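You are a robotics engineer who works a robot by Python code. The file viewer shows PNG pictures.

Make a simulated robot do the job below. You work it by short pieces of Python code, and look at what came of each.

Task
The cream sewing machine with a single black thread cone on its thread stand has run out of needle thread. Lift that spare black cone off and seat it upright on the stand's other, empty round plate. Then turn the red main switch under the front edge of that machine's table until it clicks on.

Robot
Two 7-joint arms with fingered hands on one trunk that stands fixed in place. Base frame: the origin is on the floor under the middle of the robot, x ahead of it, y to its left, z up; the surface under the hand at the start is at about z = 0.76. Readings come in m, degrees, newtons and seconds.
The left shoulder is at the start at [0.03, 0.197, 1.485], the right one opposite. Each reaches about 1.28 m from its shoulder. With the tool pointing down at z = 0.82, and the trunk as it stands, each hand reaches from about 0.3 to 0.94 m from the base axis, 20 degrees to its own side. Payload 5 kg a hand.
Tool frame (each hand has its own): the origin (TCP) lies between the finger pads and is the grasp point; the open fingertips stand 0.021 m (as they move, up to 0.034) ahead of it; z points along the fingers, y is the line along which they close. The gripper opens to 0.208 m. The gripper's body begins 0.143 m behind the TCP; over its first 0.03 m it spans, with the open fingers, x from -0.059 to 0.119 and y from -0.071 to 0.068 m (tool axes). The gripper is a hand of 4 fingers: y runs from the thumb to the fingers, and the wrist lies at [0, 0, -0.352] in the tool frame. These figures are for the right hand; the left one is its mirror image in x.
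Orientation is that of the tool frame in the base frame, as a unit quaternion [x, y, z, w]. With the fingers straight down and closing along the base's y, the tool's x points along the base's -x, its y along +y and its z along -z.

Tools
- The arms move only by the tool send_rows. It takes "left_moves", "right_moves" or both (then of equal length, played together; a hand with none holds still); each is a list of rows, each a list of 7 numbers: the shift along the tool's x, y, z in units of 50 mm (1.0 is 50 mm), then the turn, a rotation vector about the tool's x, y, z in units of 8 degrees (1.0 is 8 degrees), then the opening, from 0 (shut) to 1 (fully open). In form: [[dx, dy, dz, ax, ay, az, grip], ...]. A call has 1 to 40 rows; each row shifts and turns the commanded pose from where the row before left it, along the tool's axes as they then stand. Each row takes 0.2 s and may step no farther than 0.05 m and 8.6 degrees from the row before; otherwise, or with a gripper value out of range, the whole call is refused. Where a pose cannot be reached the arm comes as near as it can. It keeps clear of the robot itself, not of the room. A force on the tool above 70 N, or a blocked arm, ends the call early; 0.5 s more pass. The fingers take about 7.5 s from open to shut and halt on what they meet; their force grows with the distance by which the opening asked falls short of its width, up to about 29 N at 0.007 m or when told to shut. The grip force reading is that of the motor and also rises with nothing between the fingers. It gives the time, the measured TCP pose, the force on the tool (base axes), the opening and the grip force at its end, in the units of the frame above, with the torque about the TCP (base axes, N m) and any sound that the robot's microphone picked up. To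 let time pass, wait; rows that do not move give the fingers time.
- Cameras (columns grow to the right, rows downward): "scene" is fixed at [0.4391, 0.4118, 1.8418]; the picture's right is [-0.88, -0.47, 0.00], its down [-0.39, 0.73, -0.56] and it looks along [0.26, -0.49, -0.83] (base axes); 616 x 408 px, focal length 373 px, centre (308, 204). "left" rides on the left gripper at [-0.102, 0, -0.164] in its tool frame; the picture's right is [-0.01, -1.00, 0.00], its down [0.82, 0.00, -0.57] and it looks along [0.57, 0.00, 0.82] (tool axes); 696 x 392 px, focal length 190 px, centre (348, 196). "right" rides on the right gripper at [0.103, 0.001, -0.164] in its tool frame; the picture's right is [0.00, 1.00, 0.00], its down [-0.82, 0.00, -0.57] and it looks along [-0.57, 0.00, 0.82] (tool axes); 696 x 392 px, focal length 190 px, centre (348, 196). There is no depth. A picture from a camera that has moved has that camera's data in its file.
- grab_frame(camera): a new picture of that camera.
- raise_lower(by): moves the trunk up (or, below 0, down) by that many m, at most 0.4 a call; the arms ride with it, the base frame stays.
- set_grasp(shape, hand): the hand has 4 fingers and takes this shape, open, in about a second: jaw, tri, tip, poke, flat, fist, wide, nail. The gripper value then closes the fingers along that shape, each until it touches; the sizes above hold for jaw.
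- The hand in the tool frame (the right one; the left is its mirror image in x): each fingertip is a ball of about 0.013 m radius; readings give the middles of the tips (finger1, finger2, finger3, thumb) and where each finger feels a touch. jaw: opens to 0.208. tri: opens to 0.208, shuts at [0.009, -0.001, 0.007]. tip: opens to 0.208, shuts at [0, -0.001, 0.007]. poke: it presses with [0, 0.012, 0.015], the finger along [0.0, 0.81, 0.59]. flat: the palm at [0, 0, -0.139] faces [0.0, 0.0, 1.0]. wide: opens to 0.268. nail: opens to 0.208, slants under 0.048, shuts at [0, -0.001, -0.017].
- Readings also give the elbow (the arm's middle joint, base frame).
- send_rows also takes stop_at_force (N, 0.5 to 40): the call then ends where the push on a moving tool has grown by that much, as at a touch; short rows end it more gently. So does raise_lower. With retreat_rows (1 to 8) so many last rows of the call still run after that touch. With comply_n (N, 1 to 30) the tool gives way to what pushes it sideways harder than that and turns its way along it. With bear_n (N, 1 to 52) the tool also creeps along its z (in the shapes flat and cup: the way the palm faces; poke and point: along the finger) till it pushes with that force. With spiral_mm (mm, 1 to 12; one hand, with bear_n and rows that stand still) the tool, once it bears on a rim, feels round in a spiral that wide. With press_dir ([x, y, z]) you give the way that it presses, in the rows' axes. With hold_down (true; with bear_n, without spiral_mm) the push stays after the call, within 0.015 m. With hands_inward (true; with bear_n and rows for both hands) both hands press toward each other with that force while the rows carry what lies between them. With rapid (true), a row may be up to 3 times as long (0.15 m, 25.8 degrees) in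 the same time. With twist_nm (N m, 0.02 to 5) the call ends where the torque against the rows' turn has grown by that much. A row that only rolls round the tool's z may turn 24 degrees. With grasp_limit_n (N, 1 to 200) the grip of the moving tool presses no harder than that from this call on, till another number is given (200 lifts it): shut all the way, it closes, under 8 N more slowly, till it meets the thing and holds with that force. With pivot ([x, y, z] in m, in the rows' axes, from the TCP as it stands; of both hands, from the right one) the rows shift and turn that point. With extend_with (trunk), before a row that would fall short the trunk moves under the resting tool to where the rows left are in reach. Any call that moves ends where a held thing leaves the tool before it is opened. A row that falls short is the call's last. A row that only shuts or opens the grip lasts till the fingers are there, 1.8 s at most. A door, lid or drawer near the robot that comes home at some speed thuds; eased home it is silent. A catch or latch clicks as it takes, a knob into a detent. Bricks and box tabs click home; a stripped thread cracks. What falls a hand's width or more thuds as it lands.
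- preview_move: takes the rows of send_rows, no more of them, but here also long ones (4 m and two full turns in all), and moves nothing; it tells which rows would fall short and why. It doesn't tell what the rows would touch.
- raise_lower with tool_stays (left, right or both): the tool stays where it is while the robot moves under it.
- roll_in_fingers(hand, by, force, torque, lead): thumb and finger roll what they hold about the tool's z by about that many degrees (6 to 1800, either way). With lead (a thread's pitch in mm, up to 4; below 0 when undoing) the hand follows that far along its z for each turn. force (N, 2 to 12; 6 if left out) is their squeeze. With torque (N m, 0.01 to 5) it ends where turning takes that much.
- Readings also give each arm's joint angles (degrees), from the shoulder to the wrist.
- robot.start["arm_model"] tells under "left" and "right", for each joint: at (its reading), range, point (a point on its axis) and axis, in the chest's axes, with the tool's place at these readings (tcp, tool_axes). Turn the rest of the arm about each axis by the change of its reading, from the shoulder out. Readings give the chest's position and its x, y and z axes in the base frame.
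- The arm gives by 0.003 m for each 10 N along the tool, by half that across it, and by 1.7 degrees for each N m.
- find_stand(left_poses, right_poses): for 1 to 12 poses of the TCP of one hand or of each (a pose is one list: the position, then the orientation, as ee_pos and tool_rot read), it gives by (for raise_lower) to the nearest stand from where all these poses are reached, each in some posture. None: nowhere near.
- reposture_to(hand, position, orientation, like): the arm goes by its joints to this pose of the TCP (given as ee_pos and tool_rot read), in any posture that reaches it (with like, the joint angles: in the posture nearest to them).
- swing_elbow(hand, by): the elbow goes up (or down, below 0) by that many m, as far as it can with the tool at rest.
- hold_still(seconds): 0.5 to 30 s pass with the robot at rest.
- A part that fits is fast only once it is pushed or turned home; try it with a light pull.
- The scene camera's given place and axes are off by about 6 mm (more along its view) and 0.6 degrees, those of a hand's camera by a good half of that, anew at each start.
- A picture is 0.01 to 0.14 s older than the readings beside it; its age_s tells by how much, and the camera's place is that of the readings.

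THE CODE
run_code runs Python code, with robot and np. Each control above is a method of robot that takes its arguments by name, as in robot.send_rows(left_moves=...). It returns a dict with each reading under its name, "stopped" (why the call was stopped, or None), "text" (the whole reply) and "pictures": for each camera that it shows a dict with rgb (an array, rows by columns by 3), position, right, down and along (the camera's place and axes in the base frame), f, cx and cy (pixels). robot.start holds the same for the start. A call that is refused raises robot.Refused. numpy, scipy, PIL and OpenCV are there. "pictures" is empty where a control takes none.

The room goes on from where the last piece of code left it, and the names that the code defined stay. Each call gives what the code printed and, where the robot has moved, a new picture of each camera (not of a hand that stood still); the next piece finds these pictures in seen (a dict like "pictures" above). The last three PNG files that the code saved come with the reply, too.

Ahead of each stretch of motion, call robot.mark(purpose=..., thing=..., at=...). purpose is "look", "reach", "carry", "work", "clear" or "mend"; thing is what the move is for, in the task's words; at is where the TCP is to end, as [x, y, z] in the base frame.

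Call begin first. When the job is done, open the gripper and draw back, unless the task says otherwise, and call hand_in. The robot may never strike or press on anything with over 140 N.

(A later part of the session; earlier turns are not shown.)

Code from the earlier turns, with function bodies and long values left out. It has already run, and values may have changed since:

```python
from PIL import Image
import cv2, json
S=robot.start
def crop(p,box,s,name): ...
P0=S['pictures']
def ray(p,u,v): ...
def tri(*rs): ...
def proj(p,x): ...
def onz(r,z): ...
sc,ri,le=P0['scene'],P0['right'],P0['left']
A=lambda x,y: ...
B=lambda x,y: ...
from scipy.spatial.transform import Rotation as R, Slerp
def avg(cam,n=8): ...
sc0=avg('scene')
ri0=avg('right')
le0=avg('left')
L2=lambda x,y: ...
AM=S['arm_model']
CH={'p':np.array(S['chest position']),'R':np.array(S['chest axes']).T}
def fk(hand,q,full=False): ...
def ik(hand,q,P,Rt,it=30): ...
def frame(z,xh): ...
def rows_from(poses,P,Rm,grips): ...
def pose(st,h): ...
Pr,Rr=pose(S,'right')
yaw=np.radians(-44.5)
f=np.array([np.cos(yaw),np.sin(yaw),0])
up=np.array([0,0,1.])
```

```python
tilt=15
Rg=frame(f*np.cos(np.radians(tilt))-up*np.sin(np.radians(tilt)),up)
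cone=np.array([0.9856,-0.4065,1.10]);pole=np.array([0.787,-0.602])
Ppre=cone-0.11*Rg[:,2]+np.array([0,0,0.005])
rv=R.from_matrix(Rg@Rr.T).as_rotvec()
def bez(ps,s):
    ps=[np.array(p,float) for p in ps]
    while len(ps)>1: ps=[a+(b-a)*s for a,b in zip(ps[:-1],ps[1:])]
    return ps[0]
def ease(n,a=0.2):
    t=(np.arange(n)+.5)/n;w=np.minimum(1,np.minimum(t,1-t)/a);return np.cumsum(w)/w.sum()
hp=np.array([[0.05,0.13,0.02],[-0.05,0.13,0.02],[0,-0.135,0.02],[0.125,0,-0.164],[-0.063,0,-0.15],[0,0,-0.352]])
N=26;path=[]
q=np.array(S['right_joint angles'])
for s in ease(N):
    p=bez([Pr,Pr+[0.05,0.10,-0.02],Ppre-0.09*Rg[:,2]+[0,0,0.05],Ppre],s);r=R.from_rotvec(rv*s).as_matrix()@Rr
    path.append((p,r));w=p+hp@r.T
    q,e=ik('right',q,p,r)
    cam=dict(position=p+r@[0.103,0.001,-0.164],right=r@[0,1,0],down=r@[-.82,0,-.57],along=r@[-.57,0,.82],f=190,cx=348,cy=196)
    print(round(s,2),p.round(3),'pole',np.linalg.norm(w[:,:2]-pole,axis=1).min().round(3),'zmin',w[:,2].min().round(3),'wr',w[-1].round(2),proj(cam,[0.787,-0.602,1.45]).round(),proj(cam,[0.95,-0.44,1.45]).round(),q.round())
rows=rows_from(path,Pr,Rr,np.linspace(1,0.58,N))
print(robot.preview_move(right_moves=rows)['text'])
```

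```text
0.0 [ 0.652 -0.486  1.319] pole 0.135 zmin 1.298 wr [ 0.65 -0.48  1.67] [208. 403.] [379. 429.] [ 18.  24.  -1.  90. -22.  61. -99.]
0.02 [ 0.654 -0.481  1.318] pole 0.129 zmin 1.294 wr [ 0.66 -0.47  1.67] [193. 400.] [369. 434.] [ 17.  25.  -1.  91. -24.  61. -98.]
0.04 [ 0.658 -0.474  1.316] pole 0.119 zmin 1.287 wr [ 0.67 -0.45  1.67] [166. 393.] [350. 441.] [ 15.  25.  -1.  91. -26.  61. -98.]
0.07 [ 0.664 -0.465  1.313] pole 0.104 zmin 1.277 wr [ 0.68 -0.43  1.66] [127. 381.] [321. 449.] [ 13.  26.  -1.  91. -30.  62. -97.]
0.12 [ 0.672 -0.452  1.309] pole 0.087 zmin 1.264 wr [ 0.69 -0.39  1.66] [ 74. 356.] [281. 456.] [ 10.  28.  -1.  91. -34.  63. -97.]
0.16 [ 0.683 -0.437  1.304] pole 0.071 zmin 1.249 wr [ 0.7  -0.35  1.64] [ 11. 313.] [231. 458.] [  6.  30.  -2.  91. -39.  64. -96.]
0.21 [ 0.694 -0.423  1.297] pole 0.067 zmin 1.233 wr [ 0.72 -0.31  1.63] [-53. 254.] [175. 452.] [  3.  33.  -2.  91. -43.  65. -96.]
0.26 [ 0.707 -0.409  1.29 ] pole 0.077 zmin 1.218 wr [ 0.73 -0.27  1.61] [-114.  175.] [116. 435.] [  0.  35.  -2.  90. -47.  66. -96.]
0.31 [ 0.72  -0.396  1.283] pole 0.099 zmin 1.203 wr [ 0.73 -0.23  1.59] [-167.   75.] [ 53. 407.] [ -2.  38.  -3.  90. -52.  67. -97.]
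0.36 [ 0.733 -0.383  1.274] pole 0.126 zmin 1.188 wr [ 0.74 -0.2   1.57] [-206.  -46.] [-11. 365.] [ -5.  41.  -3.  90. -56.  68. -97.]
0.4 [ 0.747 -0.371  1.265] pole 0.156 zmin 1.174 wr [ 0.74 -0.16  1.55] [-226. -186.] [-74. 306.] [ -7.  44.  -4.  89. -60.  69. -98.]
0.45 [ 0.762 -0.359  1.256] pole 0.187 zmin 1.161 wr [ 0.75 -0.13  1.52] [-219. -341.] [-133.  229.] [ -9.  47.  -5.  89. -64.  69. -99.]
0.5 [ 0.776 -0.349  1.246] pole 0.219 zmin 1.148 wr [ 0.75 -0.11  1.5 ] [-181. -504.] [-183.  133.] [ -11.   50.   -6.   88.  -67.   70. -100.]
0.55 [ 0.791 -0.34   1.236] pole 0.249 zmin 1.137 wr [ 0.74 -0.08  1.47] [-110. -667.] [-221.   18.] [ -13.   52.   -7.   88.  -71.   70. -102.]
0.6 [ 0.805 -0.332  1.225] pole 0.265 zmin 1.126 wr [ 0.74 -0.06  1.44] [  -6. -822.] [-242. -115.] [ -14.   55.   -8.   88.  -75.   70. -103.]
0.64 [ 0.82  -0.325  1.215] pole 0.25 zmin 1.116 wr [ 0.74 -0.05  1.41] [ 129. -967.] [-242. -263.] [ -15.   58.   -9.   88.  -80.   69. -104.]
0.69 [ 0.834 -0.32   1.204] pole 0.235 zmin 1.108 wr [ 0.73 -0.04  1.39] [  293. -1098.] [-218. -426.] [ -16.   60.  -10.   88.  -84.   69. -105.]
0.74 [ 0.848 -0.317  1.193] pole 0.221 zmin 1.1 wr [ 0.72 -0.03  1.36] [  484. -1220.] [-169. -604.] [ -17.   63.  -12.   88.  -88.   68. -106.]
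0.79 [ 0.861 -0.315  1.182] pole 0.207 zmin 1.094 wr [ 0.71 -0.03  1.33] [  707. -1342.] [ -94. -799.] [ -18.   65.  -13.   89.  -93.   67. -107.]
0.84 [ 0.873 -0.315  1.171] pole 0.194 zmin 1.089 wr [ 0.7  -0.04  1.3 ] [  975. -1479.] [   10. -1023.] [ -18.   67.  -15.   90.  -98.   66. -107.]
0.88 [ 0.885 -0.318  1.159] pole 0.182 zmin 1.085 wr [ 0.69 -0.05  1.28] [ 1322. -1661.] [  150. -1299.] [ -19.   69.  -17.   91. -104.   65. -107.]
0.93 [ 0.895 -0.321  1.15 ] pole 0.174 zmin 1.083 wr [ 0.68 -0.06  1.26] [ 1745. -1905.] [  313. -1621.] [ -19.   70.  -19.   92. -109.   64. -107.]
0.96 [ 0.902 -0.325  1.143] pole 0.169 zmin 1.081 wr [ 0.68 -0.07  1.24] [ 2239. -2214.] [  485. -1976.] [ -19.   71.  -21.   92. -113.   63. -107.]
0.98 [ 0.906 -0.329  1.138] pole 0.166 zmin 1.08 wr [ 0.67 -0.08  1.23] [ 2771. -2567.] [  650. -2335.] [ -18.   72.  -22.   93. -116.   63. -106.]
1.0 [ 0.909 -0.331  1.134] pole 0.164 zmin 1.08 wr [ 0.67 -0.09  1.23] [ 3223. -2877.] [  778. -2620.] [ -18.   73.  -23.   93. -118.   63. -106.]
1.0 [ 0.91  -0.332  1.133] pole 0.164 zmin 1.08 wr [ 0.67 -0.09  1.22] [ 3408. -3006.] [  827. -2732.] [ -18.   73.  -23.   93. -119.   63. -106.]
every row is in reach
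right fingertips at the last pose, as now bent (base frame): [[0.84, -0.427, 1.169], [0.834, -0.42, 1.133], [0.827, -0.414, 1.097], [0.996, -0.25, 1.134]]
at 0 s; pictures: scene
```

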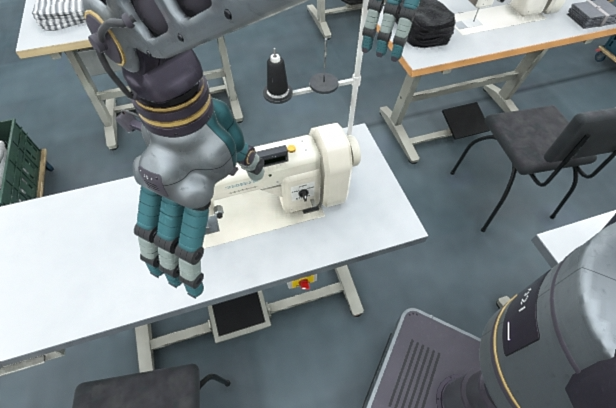

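```python
Ppre=cone-0.09*Rg[:,2]+np.array([0,0,0.005])
Rdown=frame(-up,f)
rv1=R.from_matrix(Rdown@Rr.T).as_rotvec();rv2=R.from_matrix(Rg@Rdown.T).as_rotvec()
print(np.degrees(rv1),np.degrees(rv2))
lpts=np.array([[0.73,0.045,z] for z in [1.27,1.35,1.42]]+[[0.73,0.10,z] for z in [1.5,1.6,1.7]])
N=26;path=[]
q=np.array(S['right_joint angles'])
for i,s in enumerate(ease(N)):
    p=bez([Pr,Pr+[0.0,0.11,-0.02],Ppre-0.06*Rg[:,2]+[-0.04,-0.05,0.04],Ppre],s);r=R.from_rotvec(rv2*s).as_matrix()@R.from_rotvec(rv1*s).as_matrix()@Rr
    path.append((p,r));w=p+hp@r.T
    q,e=ik('right',q,p,r)
    cam=dict(position=p+r@[0.103,0.001,-0.164],right=r@[0,1,0],down=r@[-.82,0,-.57],along=r@[-.57,0,.82],f=190,cx=348,cy=196)
    print(i,round(s,2),p.round(3),'pole',np.linalg.norm(w[:,:2]-pole,axis=1).min().round(3),'fwd',((w-cone)@f).max().round(3),'zmin',w[:,2].min().round(3),'L',np.linalg.norm(w[:,None]-lpts,axis=2).min().round(2),proj(cam,[0.787,-0.602,1.45]).round(),proj(cam,[0.95,-0.44,1.45]).round(),q.round())
rows=rows_from(path,Pr,Rr,np.linspace(1,0.55,N))
print(np.abs(np.array(rows)).max(0))
print(robot.preview_move(right_moves=rows)['text'])
```

```text
[  0.0801  -0.191  135.6145] [-52.5682 -53.4938   0.    ]
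0 0.0 [ 0.651 -0.485  1.319] pole 0.136 fwd -0.088 zmin 1.298 L 0.4 [209. 402.] [379. 426.] [ 18.  24.  -0.  91. -22.  60. -99.]
1 0.02 [ 0.651 -0.481  1.318] pole 0.13 fwd -0.087 zmin 1.295 L 0.4 [197. 397.] [367. 424.] [ 18.  23.  -0.  92. -23.  59. -99.]
2 0.04 [ 0.652 -0.474  1.316] pole 0.121 fwd -0.086 zmin 1.289 L 0.39 [177. 389.] [347. 419.] [  17.   23.   -0.   95.  -25.   56. -100.]
3 0.07 [ 0.654 -0.464  1.313] pole 0.109 fwd -0.085 zmin 1.28 L 0.38 [148. 375.] [321. 413.] [  16.   22.    0.   98.  -28.   53. -101.]
4 0.12 [ 0.658 -0.452  1.308] pole 0.093 fwd -0.083 zmin 1.268 L 0.37 [108. 356.] [289. 404.] [  14.   21.    0.  101.  -32.   50. -101.]
5 0.16 [ 0.665 -0.44   1.302] pole 0.079 fwd -0.08 zmin 1.253 L 0.36 [ 57. 328.] [253. 392.] [  12.   20.    0.  104.  -37.   46. -101.]
6 0.21 [ 0.674 -0.428  1.295] pole 0.073 fwd -0.077 zmin 1.238 L 0.35 [ -2. 292.] [218. 379.] [  10.   21.   -0.  107.  -43.   43. -100.]
7 0.26 [ 0.685 -0.418  1.287] pole 0.079 fwd -0.075 zmin 1.222 L 0.35 [-75. 244.] [181. 363.] [  7.  21.  -1. 110. -50.  40. -99.]
8 0.31 [ 0.697 -0.408  1.278] pole 0.095 fwd -0.073 zmin 1.208 L 0.35 [-170.  175.] [143. 345.] [  4.  23.  -3. 111. -58.  38. -96.]
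9 0.36 [ 0.71  -0.4    1.268] pole 0.118 fwd -0.072 zmin 1.191 L 0.35 [-305.   66.] [101. 323.] [  2.  24.  -5. 113. -67.  36. -93.]
10 0.4 [ 0.725 -0.392  1.258] pole 0.144 fwd -0.071 zmin 1.172 L 0.34 [-528. -128.] [ 55. 295.] [ -1.  27.  -6. 114. -75.  36. -90.]
11 0.45 [ 0.741 -0.385  1.248] pole 0.172 fwd -0.071 zmin 1.154 L 0.32 [-994. -568.] [  2. 259.] [ -4.  29.  -8. 114. -84.  36. -86.]
12 0.5 [ 0.757 -0.379  1.237] pole 0.201 fwd -0.071 zmin 1.136 L 0.31 [-2851. -2421.] [-61. 210.] [ -6.  32.  -9. 114. -91.  37. -84.]
13 0.55 [ 0.774 -0.373  1.226] pole 0.229 fwd -0.072 zmin 1.12 L 0.29 [5312. 5962.] [-140.  140.] [ -7.  36. -10. 113. -98.  39. -82.]
14 0.6 [ 0.791 -0.368  1.214] pole 0.209 fwd -0.073 zmin 1.105 L 0.27 [1462. 2093.] [-244.   35.] [  -8.   39.  -11.  112. -104.   41.  -82.]
15 0.64 [ 0.809 -0.364  1.203] pole 0.189 fwd -0.074 zmin 1.093 L 0.25 [ 830. 1523.] [-391. -137.] [ -10.   43.  -12.  111. -109.   44.  -82.]
16 0.69 [ 0.826 -0.36   1.192] pole 0.171 fwd -0.075 zmin 1.082 L 0.23 [ 537. 1322.] [-620. -451.] [ -11.   47.  -13.  109. -113.   47.  -84.]
17 0.74 [ 0.843 -0.357  1.181] pole 0.156 fwd -0.076 zmin 1.074 L 0.22 [ 336. 1250.] [-1044. -1137.] [ -12.   51.  -15.  107. -115.   49.  -86.]
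18 0.79 [ 0.86  -0.354  1.17 ] pole 0.145 fwd -0.076 zmin 1.069 L 0.21 [ 154. 1257.] [-2151. -3272.] [ -13.   55.  -16.  105. -117.   52.  -89.]
19 0.84 [ 0.876 -0.352  1.16 ] pole 0.14 fwd -0.075 zmin 1.066 L 0.2 [ -57. 1346.] [-16683. -36259.] [ -14.   59.  -18.  102. -119.   54.  -92.]
20 0.88 [ 0.891 -0.349  1.15 ] pole 0.139 fwd -0.074 zmin 1.065 L 0.18 [-379. 1578.] [ 3080. 10913.] [ -15.   63.  -19.   99. -120.   56.  -96.]
21 0.93 [ 0.904 -0.348  1.142] pole 0.143 fwd -0.071 zmin 1.067 L 0.17 [-944. 2085.] [1203. 9489.] [ -16.   67.  -21.   96. -120.   58.  -99.]
22 0.96 [ 0.913 -0.347  1.136] pole 0.148 fwd -0.063 zmin 1.07 L 0.17 [-2145.  3260.] [  -38. 15082.] [ -16.   70.  -22.   94. -120.   60. -102.]
23 0.98 [ 0.919 -0.346  1.131] pole 0.153 fwd -0.058 zmin 1.072 L 0.17 [-5783.  6918.] [-8740. 85234.] [ -17.   72.  -23.   92. -120.   61. -105.]
24 1.0 [ 0.922 -0.346  1.129] pole 0.156 fwd -0.056 zmin 1.074 L 0.17 [-35286.  36797.] [  5164. -30988.] [ -17.   73.  -24.   91. -120.   61. -106.]
25 1.0 [ 0.924 -0.346  1.128] pole 0.157 fwd -0.055 zmin 1.075 L 0.17 [ 63103. -62901.] [  3859. -20443.] [ -17.   74.  -24.   91. -120.   61. -107.]
[0.3165 0.2234 0.2956 0.4519 0.4269 0.8142 1.    ]
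every row is in reach
right fingertips at the last pose, as now bent (base frame): [[0.854, -0.44, 1.164], [0.848, -0.434, 1.128], [0.841, -0.427, 1.092], [1.01, -0.264, 1.129]]
at 0 s; pictures: scene
```

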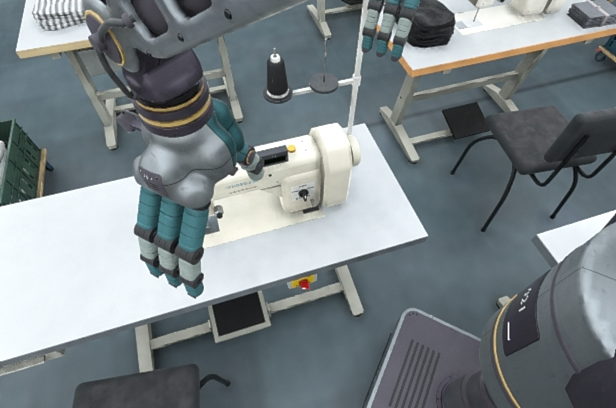

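```python
robot.mark(purpose="reach",thing="spare black thread cone",at=cone.tolist())
st=robot.send_rows(right_moves=rows[:11])
print(st['text'])
ri1=avg('right');sc1=avg('scene')
crop(ri1,(0,0,696,392),2.2,'a.png')
```

```text
time_s: 3.7
left_ee_pos: [0.7324, 0.1792, 1.2888]
left_tool_rot: [-0.001, 1.0, 0.001, -0.001]
left_contact_force: [-0.3, -1.0, 0.1]
left_wrist_torque: [0.0, 0.0, 0.03]
left_grip_width: 0.2079
left_grasp_force: 0.0
left_shape: jaw
left_fingertips: [[-0.0373, 0.1166, 0.0077], [-0.0001, 0.1169, 0.0084], [0.0371, 0.1163, 0.008], [-0.0003, -0.1204, 0.0058]]
left_joint angles: [-14.4, 36.1, -12.5, 89.6, -15.2, 57.2, 102.8]
left_elbow: [0.3354, 0.2532, 1.8497]
right_ee_pos: [0.7227, -0.3914, 1.261]
right_tool_rot: [-0.444, 0.857, -0.25, 0.08]
right_contact_force: [0.1, 1.1, 0.7]
right_wrist_torque: [0.0, 0.0, -0.01]
right_grip_width: 0.1676
right_grasp_force: 0.1
right_shape: jaw
right_fingertips: [[0.0365, 0.0989, 0.0082], [0.0001, 0.0983, 0.0081], [-0.0372, 0.0981, 0.0074], [-0.0002, -0.1011, 0.0061]]
right_joint angles: [-1.3, 25.7, -6.1, 114.6, -75.7, 35.9, -89.4]
right_elbow: [0.2755, -0.3369, 1.8745]
right joints allow a turn about the tool's z of: [360.0, -80.0]
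trunk travel left (down, up): [-0.338, 0.152]
chest position: [0.0064, -0.0003, 1.484]
chest axes: [[1.0, 0.0, -0.0041], [0.0, 1.0, 0.0004], [0.0041, -0.0004, 1.0]]
at 4 s; pictures: scene, right, a.png
```

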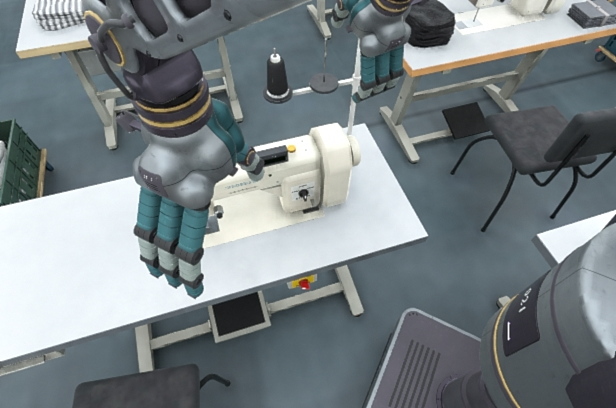

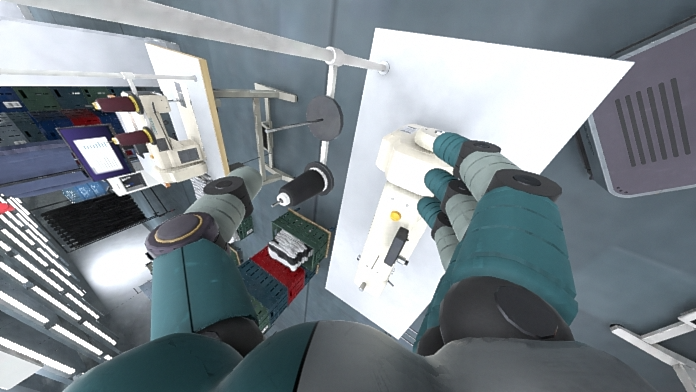

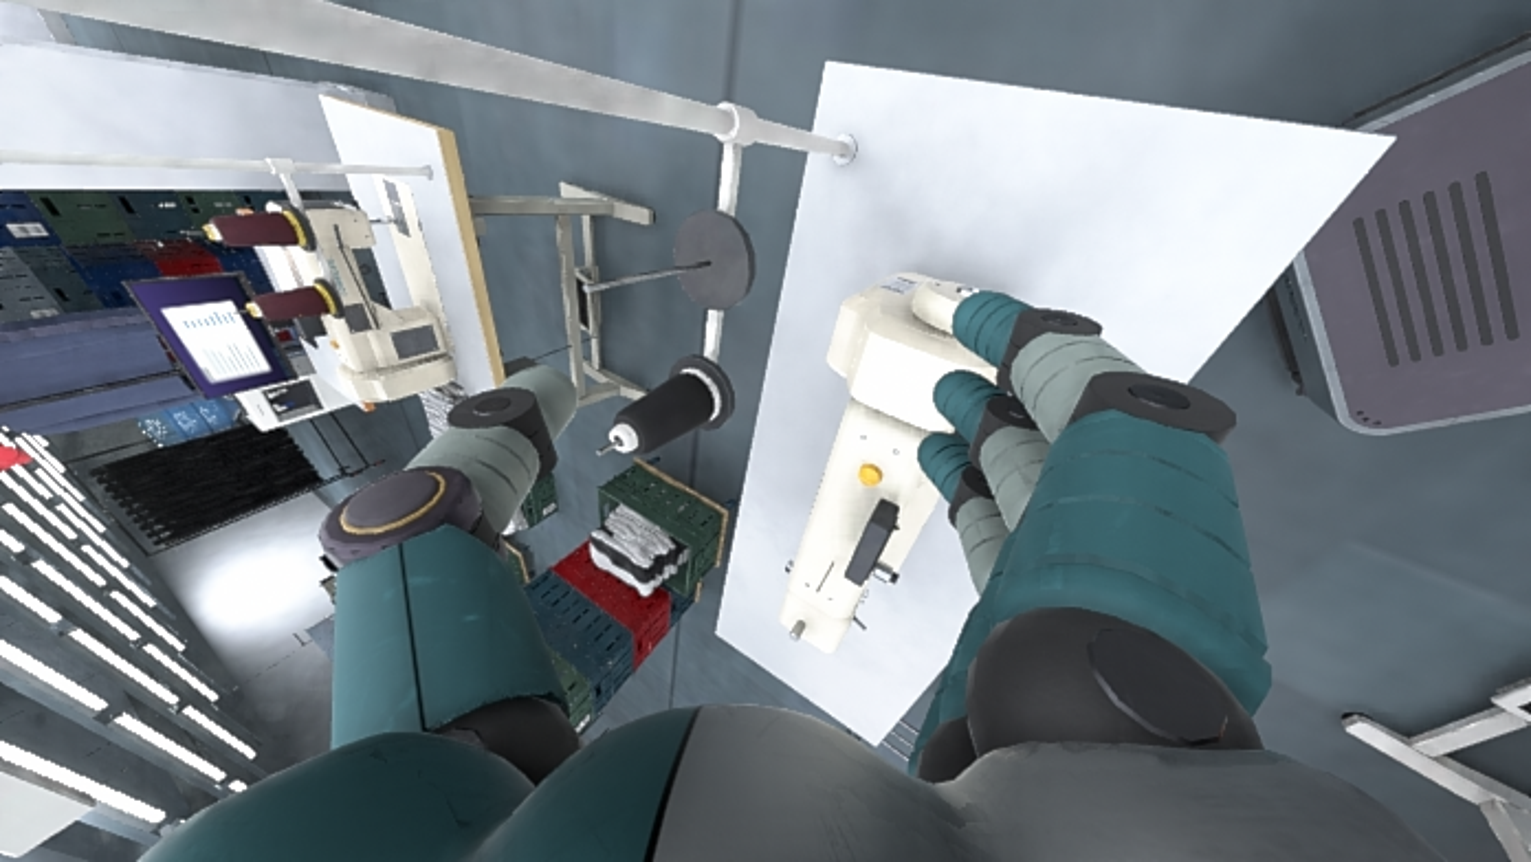

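```python
st1=st
C=lambda x,y:ray(ri1,x/2.2,y/2.2)
print(tri(A(267,293),B(652,843),C(600,452)),tri(A(575,232),B(423,688),C(590,288)))
st=robot.send_rows(right_moves=rows[11:])
print(st['text']);print(Ppre,R.from_matrix(Rg).as_quat())
ri2=avg('right');sc2=avg('scene');st2=st
crop(ri2,(0,0,696,392),2.2,'a.png')
crop(sc2,(200,0,440,240),4,'b.png')
```

```text
(array([ 0.9858, -0.4066,  1.1907]), [0.0017, 0.0038, 0.0021]) (array([ 0.8742, -0.5205,  1.1893]), [0.0049, 0.0054, 0.0006])
time_s: 8.3
left_ee_pos: [0.7319, 0.1793, 1.2886]
left_tool_rot: [-0.001, 1.0, 0.001, -0.001]
left_contact_force: [-0.2, 0.1, -0.1]
left_wrist_torque: [0.01, -0.02, 0.0]
left_grip_width: 0.2079
left_grasp_force: 0.0
left_shape: jaw
left_fingertips: [[-0.0373, 0.1166, 0.0077], [-0.0001, 0.1169, 0.0084], [0.0371, 0.1163, 0.008], [-0.0003, -0.1204, 0.0058]]
left_joint angles: [-14.5, 36.0, -12.5, 89.8, -15.2, 57.2, 102.8]
left_elbow: [0.3368, 0.2553, 1.8482]
right_ee_pos: [0.9208, -0.3441, 1.1312]
right_tool_rot: [0.735, -0.299, 0.563, 0.231]
right_contact_force: [0.4, 0.0, 0.0]
right_wrist_torque: [0.0, 0.01, 0.04]
right_grip_width: 0.114
right_grasp_force: 0.0
right_shape: jaw
right_fingertips: [[0.0371, 0.0706, 0.0075], [0.0008, 0.0702, 0.0077], [-0.0366, 0.0704, 0.0075], [-0.0005, -0.0719, 0.0058]]
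right_joint angles: [-17.4, 72.4, -23.7, 92.6, -119.9, 61.9, -106.2]
right_elbow: [0.4813, -0.117, 1.6291]
right joints allow a turn about the tool's z of: [320.0, -80.0]
trunk travel left (down, up): [-0.338, 0.152]
chest position: [0.0075, 0.0005, 1.4832]
chest axes: [[1.0, 0.0, -0.0048], [0.0, 1.0, -0.0003], [0.0048, 0.0003, 1.0]]
[ 0.9236 -0.3456  1.1283] [ 0.7343 -0.3004  0.5634  0.2305]
at 8 s; pictures: scene, right, a.png, b.png
```

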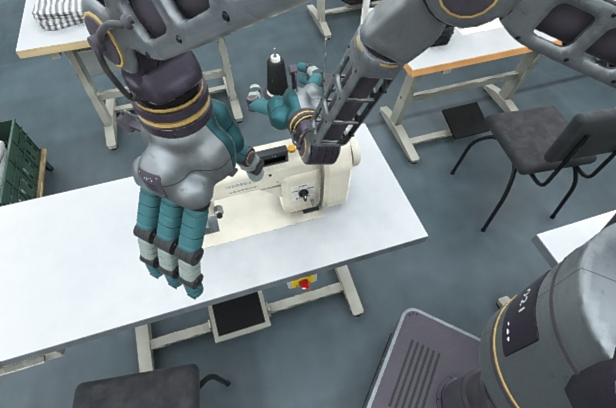

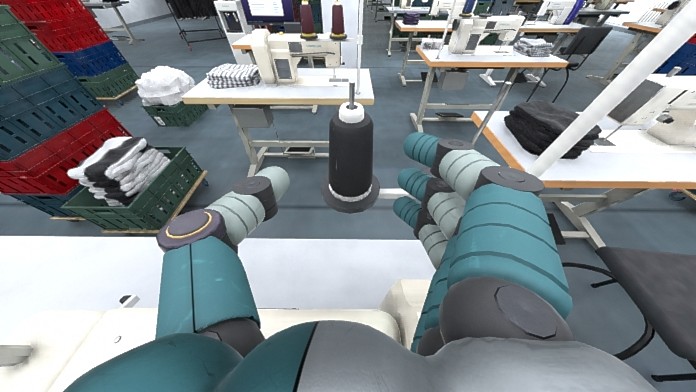

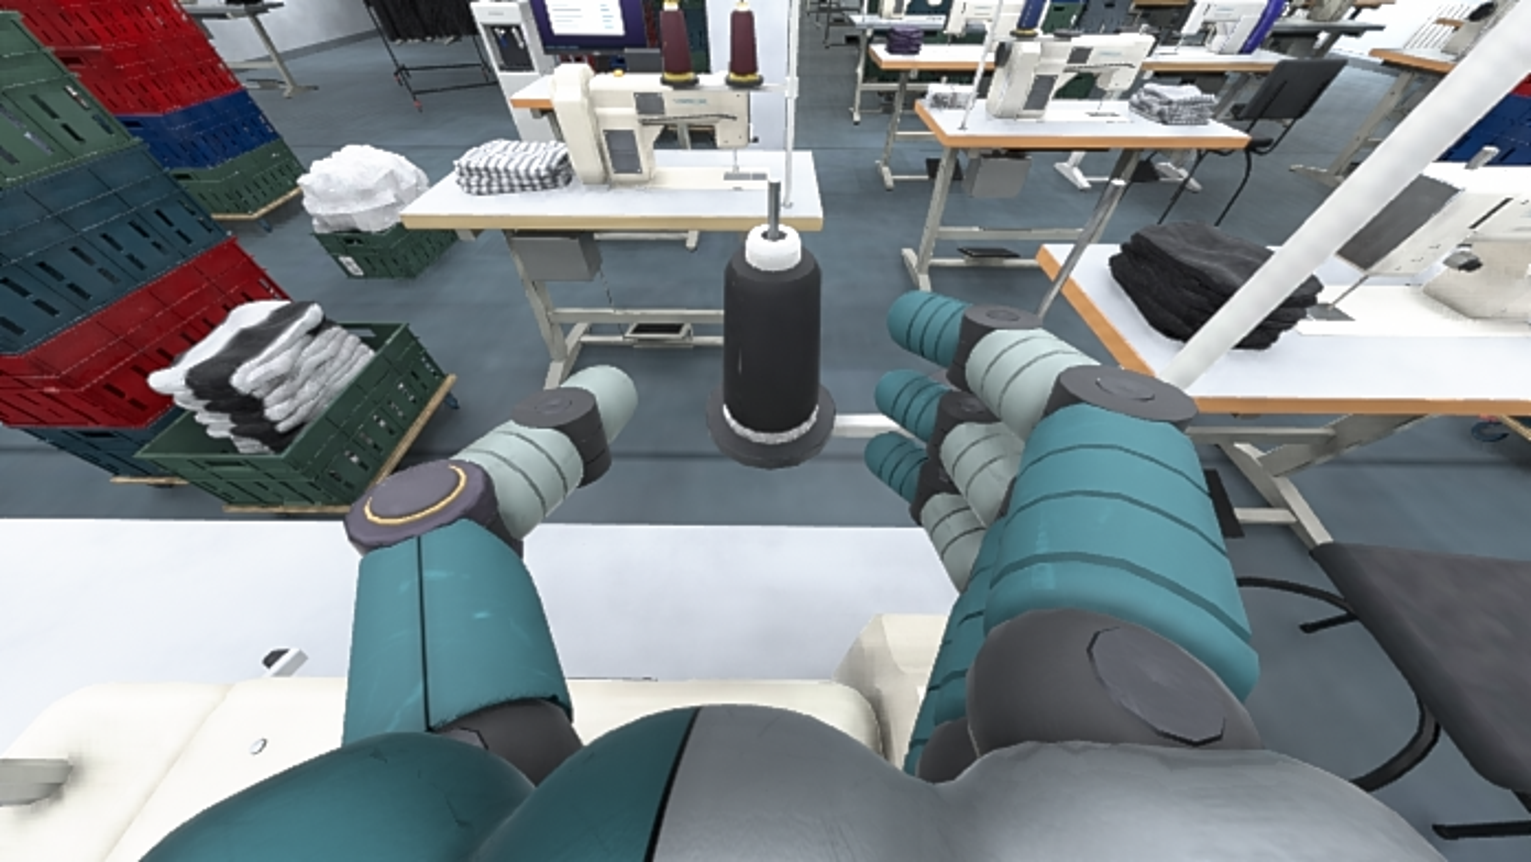

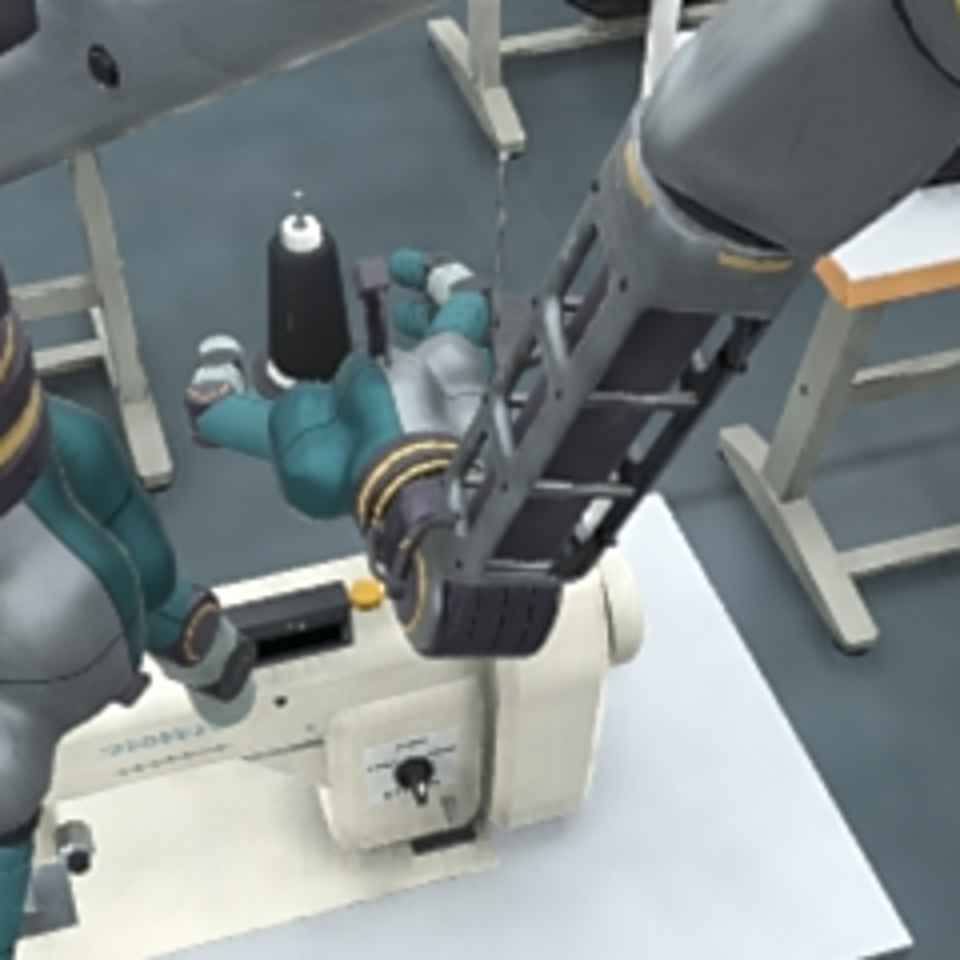

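```python
def multi(items,name,size=600):
    ims=[]
    for p,(u,v),h in items:
        u=int(round(u));v=int(round(v))
        im=Image.fromarray(p['rgb'].astype(np.uint8)).crop((u-h,v-h,u+h,v+h)).resize((size,size),Image.BICUBIC)
        a=np.array(im);s=size/(2*h)
        for k in range(-h,h+1):
            if (u+k)%5==0: cv2.line(a,(int((k+h)*s),0),(int((k+h)*s),8),(255,255,0),1)
            if (v+k)%5==0: cv2.line(a,(0,int((k+h)*s)),(8,int((k+h)*s)),(255,255,0),1)
        cv2.putText(a,f"o=({u-h},{v-h}) s={s:.1f}",(12,size-8),0,0.5,(255,255,0),1)
        ims.append(a)
    n=min(len(ims),4)
    while len(ims)%n: ims.append(np.zeros_like(ims[0]))
    Image.fromarray(np.vstack([np.hstack(ims[i:i+n]) for i in range(0,len(ims),n)])).save(name)
p1=[0.9858,-0.4066,1.19];p2=[0.8742,-0.5205,1.19];b2=[0.8742,-0.5205,1.034]
multi([(c,proj(c,x),15) for x in (p1,p2,b2) for c in (sc0,ri0,ri1,ri2)],'a.png',360)
crop(ri2,(290,70,410,220),7,'b.png')
```

```text
at 8 s; pictures: a.png, b.png
```

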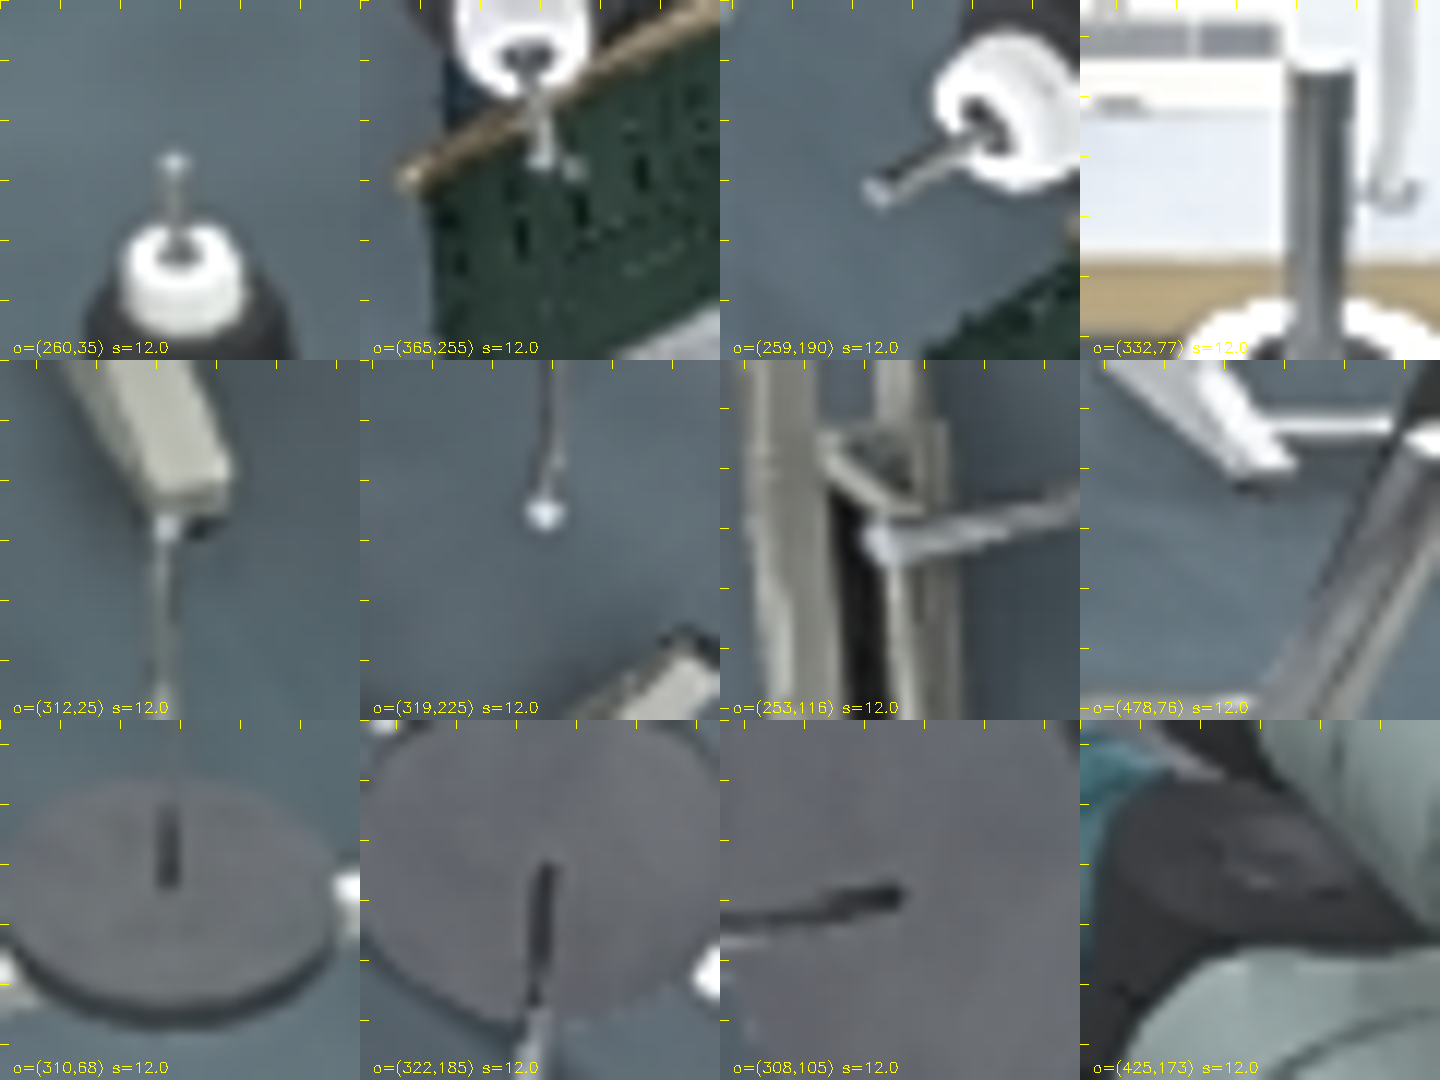

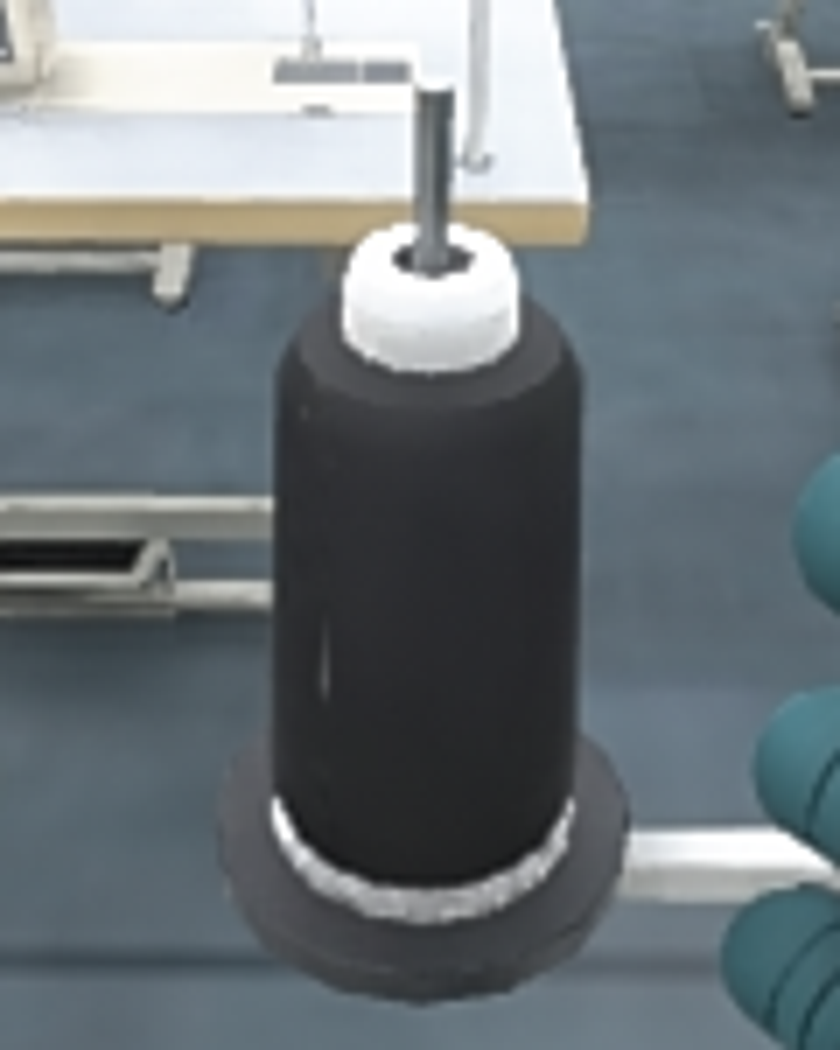

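```python
from scipy.optimize import least_squares
views={'s':(sc0,'scene'),'r0':(ri0,'right'),'r1':(ri1,'right'),'r2':(ri2,'right')}
obs={
'p1':{'s':(260+174/12,35+162/12),'r0':(365+181/12,255+158/12),'r1':(259+158/12,190+191/12),'r2':(332+241/12,77+60/12)},
'p2':{'s':(312+167/12,25+166/12),'r0':(319+185/12,225+153/12),'r1':(253+160/12,116+183/12),'r2':(478+358/12,76+80/12)},
'b2':{'s':(310+168/12,68+163/12),'r0':(322+186/12,185+151/12),'r1':(308+177/12,105+175/12)},
'hole':{'s':(260+178/12,35+254/12),'r0':(365+168/12,255+55/12),'r1':(259+267/12,190+126/12),'r2':(290+433/7,70+260/7)},
'tc':{'s':(230+808/6,739/6),'r0':(250+209/5,100+148/5),'r1':(826/2.2,61/2.2)},
'fc':{'s':(857/2,472/2),'r1':(1396/2.2,137/2.2)},
'yel':{'s':(230+369/6,887/6),'r0':(250+930/5,100+409/5),'r1':(870/2.2,475/2.2)},
'oc':{'s':(230+1093/6,422/6),'r0':(370/2.2,241/2.2),'r2':(1197/2.2,398/2.2)},
}
for k,o in obs.items():
    rs=[ray(views[v][0],*uv) for v,uv in o.items() if v!='s']
    if len(rs)>1: print(k,*tri(*rs))
def adj(p,d):
    Rc=np.c_[p['right'],p['down'],p['along']]
    q=dict(p);q['position']=np.array(p['position'])+Rc@d[:3]
    Rn=Rc@R.from_rotvec(d[3:6]).as_matrix();q['right'],q['down'],q['along']=Rn.T
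    return q
def BA(views,obs,verbose=True):
    cams=sorted({c for _,c in views.values()});names=list(obs)
    X0=[tri(*[ray(views[v][0],*uv) for v,uv in obs[k].items()])[0] for k in names]
    vn=list(views)
    def unpack(x):
        return {c:x[6*i:6*i+6] for i,c in enumerate(cams)},{v:x[6*(len(cams)+i):6*(len(cams)+i)+6] for i,v in enumerate(vn)},x[6*(len(cams)+len(vn)):].reshape(-1,3)
    def res(x):
        D,V,X=unpack(x);r=[]
        cs={v:adj(views[v][0],D[views[v][1]]+V[v]) for v in vn}
        for k,Xk in zip(names,X):
            for v,uv in obs[k].items(): r+=list((proj(cs[v],Xk)-uv)/0.4)
        for c in cams:
            sg=np.r_[[.006]*3,[.0105]*3]*(1 if c=='scene' else .55);r+=list(D[c]/sg)
        for v in vn: r+=list(V[v]/np.r_[[.0004]*3,[.001]*3])
        return np.array(r)
    so=least_squares(res,np.r_[np.zeros(6*(len(cams)+len(vn))),np.ravel(X0)])
    D,V,X=unpack(so.x);cov=np.linalg.inv(so.jac.T@so.jac);sd=np.sqrt(np.diag(cov))[6*(len(cams)+len(vn)):].reshape(-1,3)
    if verbose:
        print('cost',so.cost)
        for c in cams: print(c,D[c][:3],np.degrees(D[c][3:]))
        for k,Xk,s in zip(names,X,sd): print(k,Xk,s,{v:(proj(adj(views[v][0],D[views[v][1]]+V[v]),Xk)-uv).round(1).tolist() for v,uv in obs[k].items()})
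    return D,dict(zip(names,X))
D,X=BA(views,obs)
print(X['p2']-X['p1'],np.linalg.norm(X['p2']-X['p1']))
for s_,p_ in [(S,ri0),(st1,ri1),(st2,ri2)]:
    P_,R_=pose(s_,'right');print(R_.T@(p_['position']-P_),R_.T@p_['along'],R_.T@p_['right'])
```

```text
p1 [ 0.9766 -0.4075  1.1981] [0.0058, 0.0017, 0.004]
p2 [ 0.8634 -0.5181  1.1993] [0.0051, 0.0026, 0.0026]
b2 [ 0.8671 -0.5192  1.04  ] [0.0034, 0.0034]
hole [ 0.9766 -0.4074  1.1725] [0.0058, 0.0021, 0.0037]
tc [ 0.7574 -0.7044  0.7433] [0.0031, 0.0031]
yel [ 0.845  -0.2242  0.9906] [0.0036, 0.0036]
oc [ 0.6753 -1.1048  0.7794] [0.0003, 0.0003]
cost 20.2889725383484
right [ 0.005   0.0043 -0.003 ] [0.1834 0.2252 0.1238]
scene [-0.0107  0.0112  0.0076] [0.6776 1.0108 0.8354]
p1 [ 0.9661 -0.4026  1.2036] [0.002  0.0013 0.0015] {'s': [-0.1, -0.1], 'r0': [0.3, 0.2], 'r1': [-0.3, 0.0], 'r2': [0.1, 0.2]}
p2 [ 0.8561 -0.5111  1.2038] [0.0015 0.0012 0.0016] {'s': [-0.4, 0.3], 'r0': [0.2, -0.0], 'r1': [0.1, -0.3], 'r2': [0.0, -0.2]}
b2 [ 0.8538 -0.5103  1.0566] [0.0021 0.0014 0.0026] {'s': [0.0, 0.1], 'r0': [0.1, -0.2], 'r1': [-0.2, -0.0]}
hole [ 0.966  -0.4026  1.1786] [0.002  0.0012 0.0015] {'s': [0.2, 0.1], 'r0': [-0.0, 0.3], 'r1': [-0.2, 0.1], 'r2': [0.0, 0.2]}
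tc [ 0.7443 -0.6853  0.7781] [0.0022 0.003  0.0053] {'s': [-0.3, -0.2], 'r0': [-0.1, -0.3], 'r1': [0.1, 0.1]}
fc [ 0.3629 -0.3034  0.7627] [0.0022 0.0025 0.0045] {'s': [-0.3, 0.0], 'r1': [0.1, -0.1]}
yel [ 0.8249 -0.2324  1.0234] [0.0021 0.0011 0.0023] {'s': [0.1, 0.1], 'r0': [-0.3, -0.0], 'r1': [0.0, 0.3]}
oc [ 0.6718 -1.0793  0.7975] [0.0022 0.0082 0.007 ] {'s': [0.8, -0.3], 'r0': [0.4, -0.2], 'r2': [-0.3, -0.4]}
[-0.11   -0.1085  0.0002] 0.1545284887014138
[ 0.1021 -0.0012 -0.1641] [-0.5724 -0.0021  0.8199] [-0.0014  1.      0.0016]
[ 0.1011 -0.0009 -0.1641] [-0.5738 -0.0011  0.819 ] [-0.0029  1.     -0.0008]
[ 0.1052  0.0003 -0.1643] [-0.571  -0.0034  0.8209] [-0.0058  0.9999  0.    ]
at 8 s; pictures: none, as the robot has not moved
```

```python
from scipy.ndimage import map_coordinates
def edge(p,a,b,w=4,n=25):
    g=p['rgb'].astype(float).mean(2);a=np.array(a,float);b=np.array(b,float);t=(b-a)/np.linalg.norm(b-a);nn=np.array([-t[1],t[0]]);out=[];offs=[]
    for s in np.linspace(0,1,n):
        c=a+(b-a)*s;k=np.arange(-w,w+.01,.1)
        pr=np.mean([map_coordinates(g,[(c[1]+k*nn[1]+j*t[1])-.5,(c[0]+k*nn[0]+j*t[0])-.5],order=1) for j in (-2,-1,0,1,2)],0)
        d=np.abs(np.gradient(pr));d=np.where(d>.4*d.max(),d,0);o=(k*d).sum()/d.sum();out.append(c+o*nn);offs.append(o)
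    offs=np.array(offs);s=np.linspace(-1,1,n)
    print(np.polyfit(s,offs,2).round(2),(offs-np.polyval(np.polyfit(s,offs,1),s)).round(1))
    return np.array(out)
e1=edge(ri1,(380,28),(628,61))
e2=edge(ri1,(374,32),(326,283))
e3=edge(sc0,(5,359.5),(423,237.5))
e4=edge(ri0,(25,2),(172,108),w=5)
e5=edge(le0,(308,3),(450,182))
```

```text
[-0.02  0.1   0.22] [-0.   0.   0.1 -0.  -0.1 -0.  -0.  -0.1 -0.1  0.1 -0.   0.1 -0.  -0.   0.1  0.1  0.1 -0.  -0.   0.  -0.1 -0.1 -0.   0.1  0. ]
[ 0.21  0.14 -0.36] [-0.  -0.1 -0.1  1.2 -0.1 -0.1 -0.1 -0.1 -0.1 -0.2 -0.1 -0.1 -0.1 -0.1 -0.1 -0.1 -0.   0.   0.   0.1  0.1  0.1  0.1  0.   0. ]
[ 0.   -0.35  0.47] [-0.  -0.  -0.  -0.   0.1  0.   0.   0.   0.   0.  -0.  -0.  -0.  -0.   0.1 -0.   0.  -0.1 -0.  -0.  -0.   0.   0.   0.  -0. ]
[-2.62  0.98  3.76] [-3.7 -0.9  1.3  0.1 -0.  -0.6  0.1 -0.4  0.4  0.2  1.9  1.8  1.7 -0.2  1.5  1.4 -0.2 -0.1 -0.6 -0.3 -0.4  0.4 -1.1 -0.  -2.3]
[-0.53 -0.07 -0.03] [-2.   0.4  0.4  0.3  0.3  0.2  0.1  0.3  0.1  0.1  0.1  0.1  0.1  0.1  0.   0.2  0.  -0.  -0.1 -0.1 -0.1 -0.1 -0.  -0.1 -0.2]
at 8 s; pictures: none, as the robot has not moved
```

```python
def BA(views,obs,extra=None,verbose=True,sp=.0012,sr=.0022):
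    cams=sorted({c for _,c in views.values()});names=list(obs)
    X0=[tri(*[ray(views[v][0],*uv) for v,uv in obs[k].items()])[0] for k in names]
    vn=list(views)
    def unpack(x):
        return {c:x[6*i:6*i+6] for i,c in enumerate(cams)},{v:x[6*(len(cams)+i):6*(len(cams)+i)+6] for i,v in enumerate(vn)},x[6*(len(cams)+len(vn)):].reshape(-1,3)
    def res(x):
        D,V,X=unpack(x);r=[]
        cs={v:adj(views[v][0],D[views[v][1]]+V[v]) for v in vn}
        for k,Xk in zip(names,X):
            for v,uv in obs[k].items(): r+=list((proj(cs[v],Xk)-uv)/0.4)
        for c in cams:
            sg=np.r_[[.006]*3,[.0105]*3]*(1 if c=='scene' else .55);r+=list(D[c]/sg)
        for v in vn: r+=list(V[v]/np.r_[[sp]*3,[sr]*3])
        if extra: r+=list(extra(dict(zip(names,X)),cs))
        return np.array(r)
    so=least_squares(res,np.r_[np.zeros(6*(len(cams)+len(vn))),np.ravel(X0)])
    D,V,X=unpack(so.x);cov=np.linalg.inv(so.jac.T@so.jac);sd=np.sqrt(np.diag(cov))[6*(len(cams)+len(vn)):].reshape(-1,3)
    cs={v:adj(views[v][0],D[views[v][1]]+V[v]) for v in vn}
    if verbose:
        print('cost',so.cost)
        for c in cams: print(c,D[c][:3],np.degrees(D[c][3:]))
        for v in vn: print(v,V[v][:3],np.degrees(V[v][3:]))
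        for k,Xk,s in zip(names,X,sd): print(k,Xk,s,{v:(proj(cs[v],Xk)-uv).round(1).tolist() for v,uv in obs[k].items()})
    return D,dict(zip(names,X)),cs
def ex(X,cs):
    r=[*((X['p2']-X['b2'])[:2]/.0003),(X['p1'][2]-X['p2'][2])/.0003,(X['tc'][2]-X['fc'][2])/.0003,(X['tc'][2]-.76)/.005]
    return r
D,X,cs=BA(views,obs,ex)
print(X['p2']-X['p1'],np.linalg.norm(X['p2']-X['p1']))
def overlay(p,pts,box,s,name,rad=0.013):
    im=np.array(Image.fromarray(p['rgb'].astype(np.uint8)).crop(box).resize((int((box[2]-box[0])*s),int((box[3]-box[1])*s)),Image.BICUBIC))
    for x in pts:
        u=(proj(p,x)-box[:2])*s;z=(np.array(x)-p['position'])@p['along']
        cv2.circle(im,(int(u[0]),int(u[1])),max(1,int(rad/z*p['f']*s)),(255,255,0),1)
    Image.fromarray(im).save(name)
P_,R_=pose(st2,'right');tips=P_+np.array(st2['right_fingertips'])@R_.T
overlay(cs['r2'],tips,(230,110,470,250),6,'a.png')
overlay(cs['s'],tips,(235,40,335,120),11,'b.png')
overlay(ri2,tips,(230,110,470,250),6,'c.png')
```

```text
cost 23.141865093650146
right [ 0.0043  0.0034 -0.0021] [0.0823 0.06   0.2221]
scene [-0.0117  0.0064  0.0054] [0.4004 0.9138 0.8643]
s [-0.0005  0.0003  0.0002] [0.0176 0.0401 0.0379]
r0 [ 0.0004  0.0003 -0.0001] [-0.0347  0.1078  0.0599]
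r1 [-0.0001 -0.0001 -0.0009] [0.0196 0.0476 0.0851]
r2 [0.0003 0.0003 0.0008] [ 0.0271 -0.1466 -0.1128]
p1 [ 0.9695 -0.404   1.2019] [0.0026 0.0015 0.002 ] {'s': [-0.1, -0.2], 'r0': [0.2, 0.2], 'r1': [-0.2, -0.1], 'r2': [0.1, 0.2]}
p2 [ 0.8586 -0.5129  1.2018] [0.0022 0.0015 0.002 ] {'s': [-0.2, 0.2], 'r0': [0.1, -0.0], 'r1': [0.3, -0.2], 'r2': [0.1, -0.2]}
b2 [ 0.8585 -0.5128  1.0513] [0.0022 0.0015 0.0025] {'s': [-0.3, 0.3], 'r0': [-0.1, -0.1], 'r1': [-0.3, -0.0]}
hole [ 0.9695 -0.4038  1.1767] [0.0027 0.0015 0.0021] {'s': [0.2, -0.0], 'r0': [-0.0, 0.3], 'r1': [0.0, 0.0], 'r2': [-0.0, 0.1]}
tc [ 0.7489 -0.6921  0.7625] [0.0026 0.003  0.0036] {'s': [-0.6, 0.5], 'r0': [-0.5, -0.4], 'r1': [-0.1, 0.0]}
fc [ 0.3646 -0.302   0.7625] [0.0026 0.0026 0.0036] {'s': [-0.3, -0.4], 'r1': [0.2, 0.1]}
yel [ 0.8278 -0.2324  1.0214] [0.0024 0.0015 0.0026] {'s': [0.2, 0.1], 'r0': [-0.1, 0.0], 'r1': [-0.1, 0.2]}
oc [ 0.6742 -1.0902  0.7858] [0.0031 0.0088 0.0068] {'s': [1.1, -0.5], 'r0': [0.5, -0.0], 'r2': [-0.4, -0.2]}
[-0.111  -0.1089 -0.    ] 0.15545535436148175
at 8 s; pictures: a.png, b.png, c.png
```

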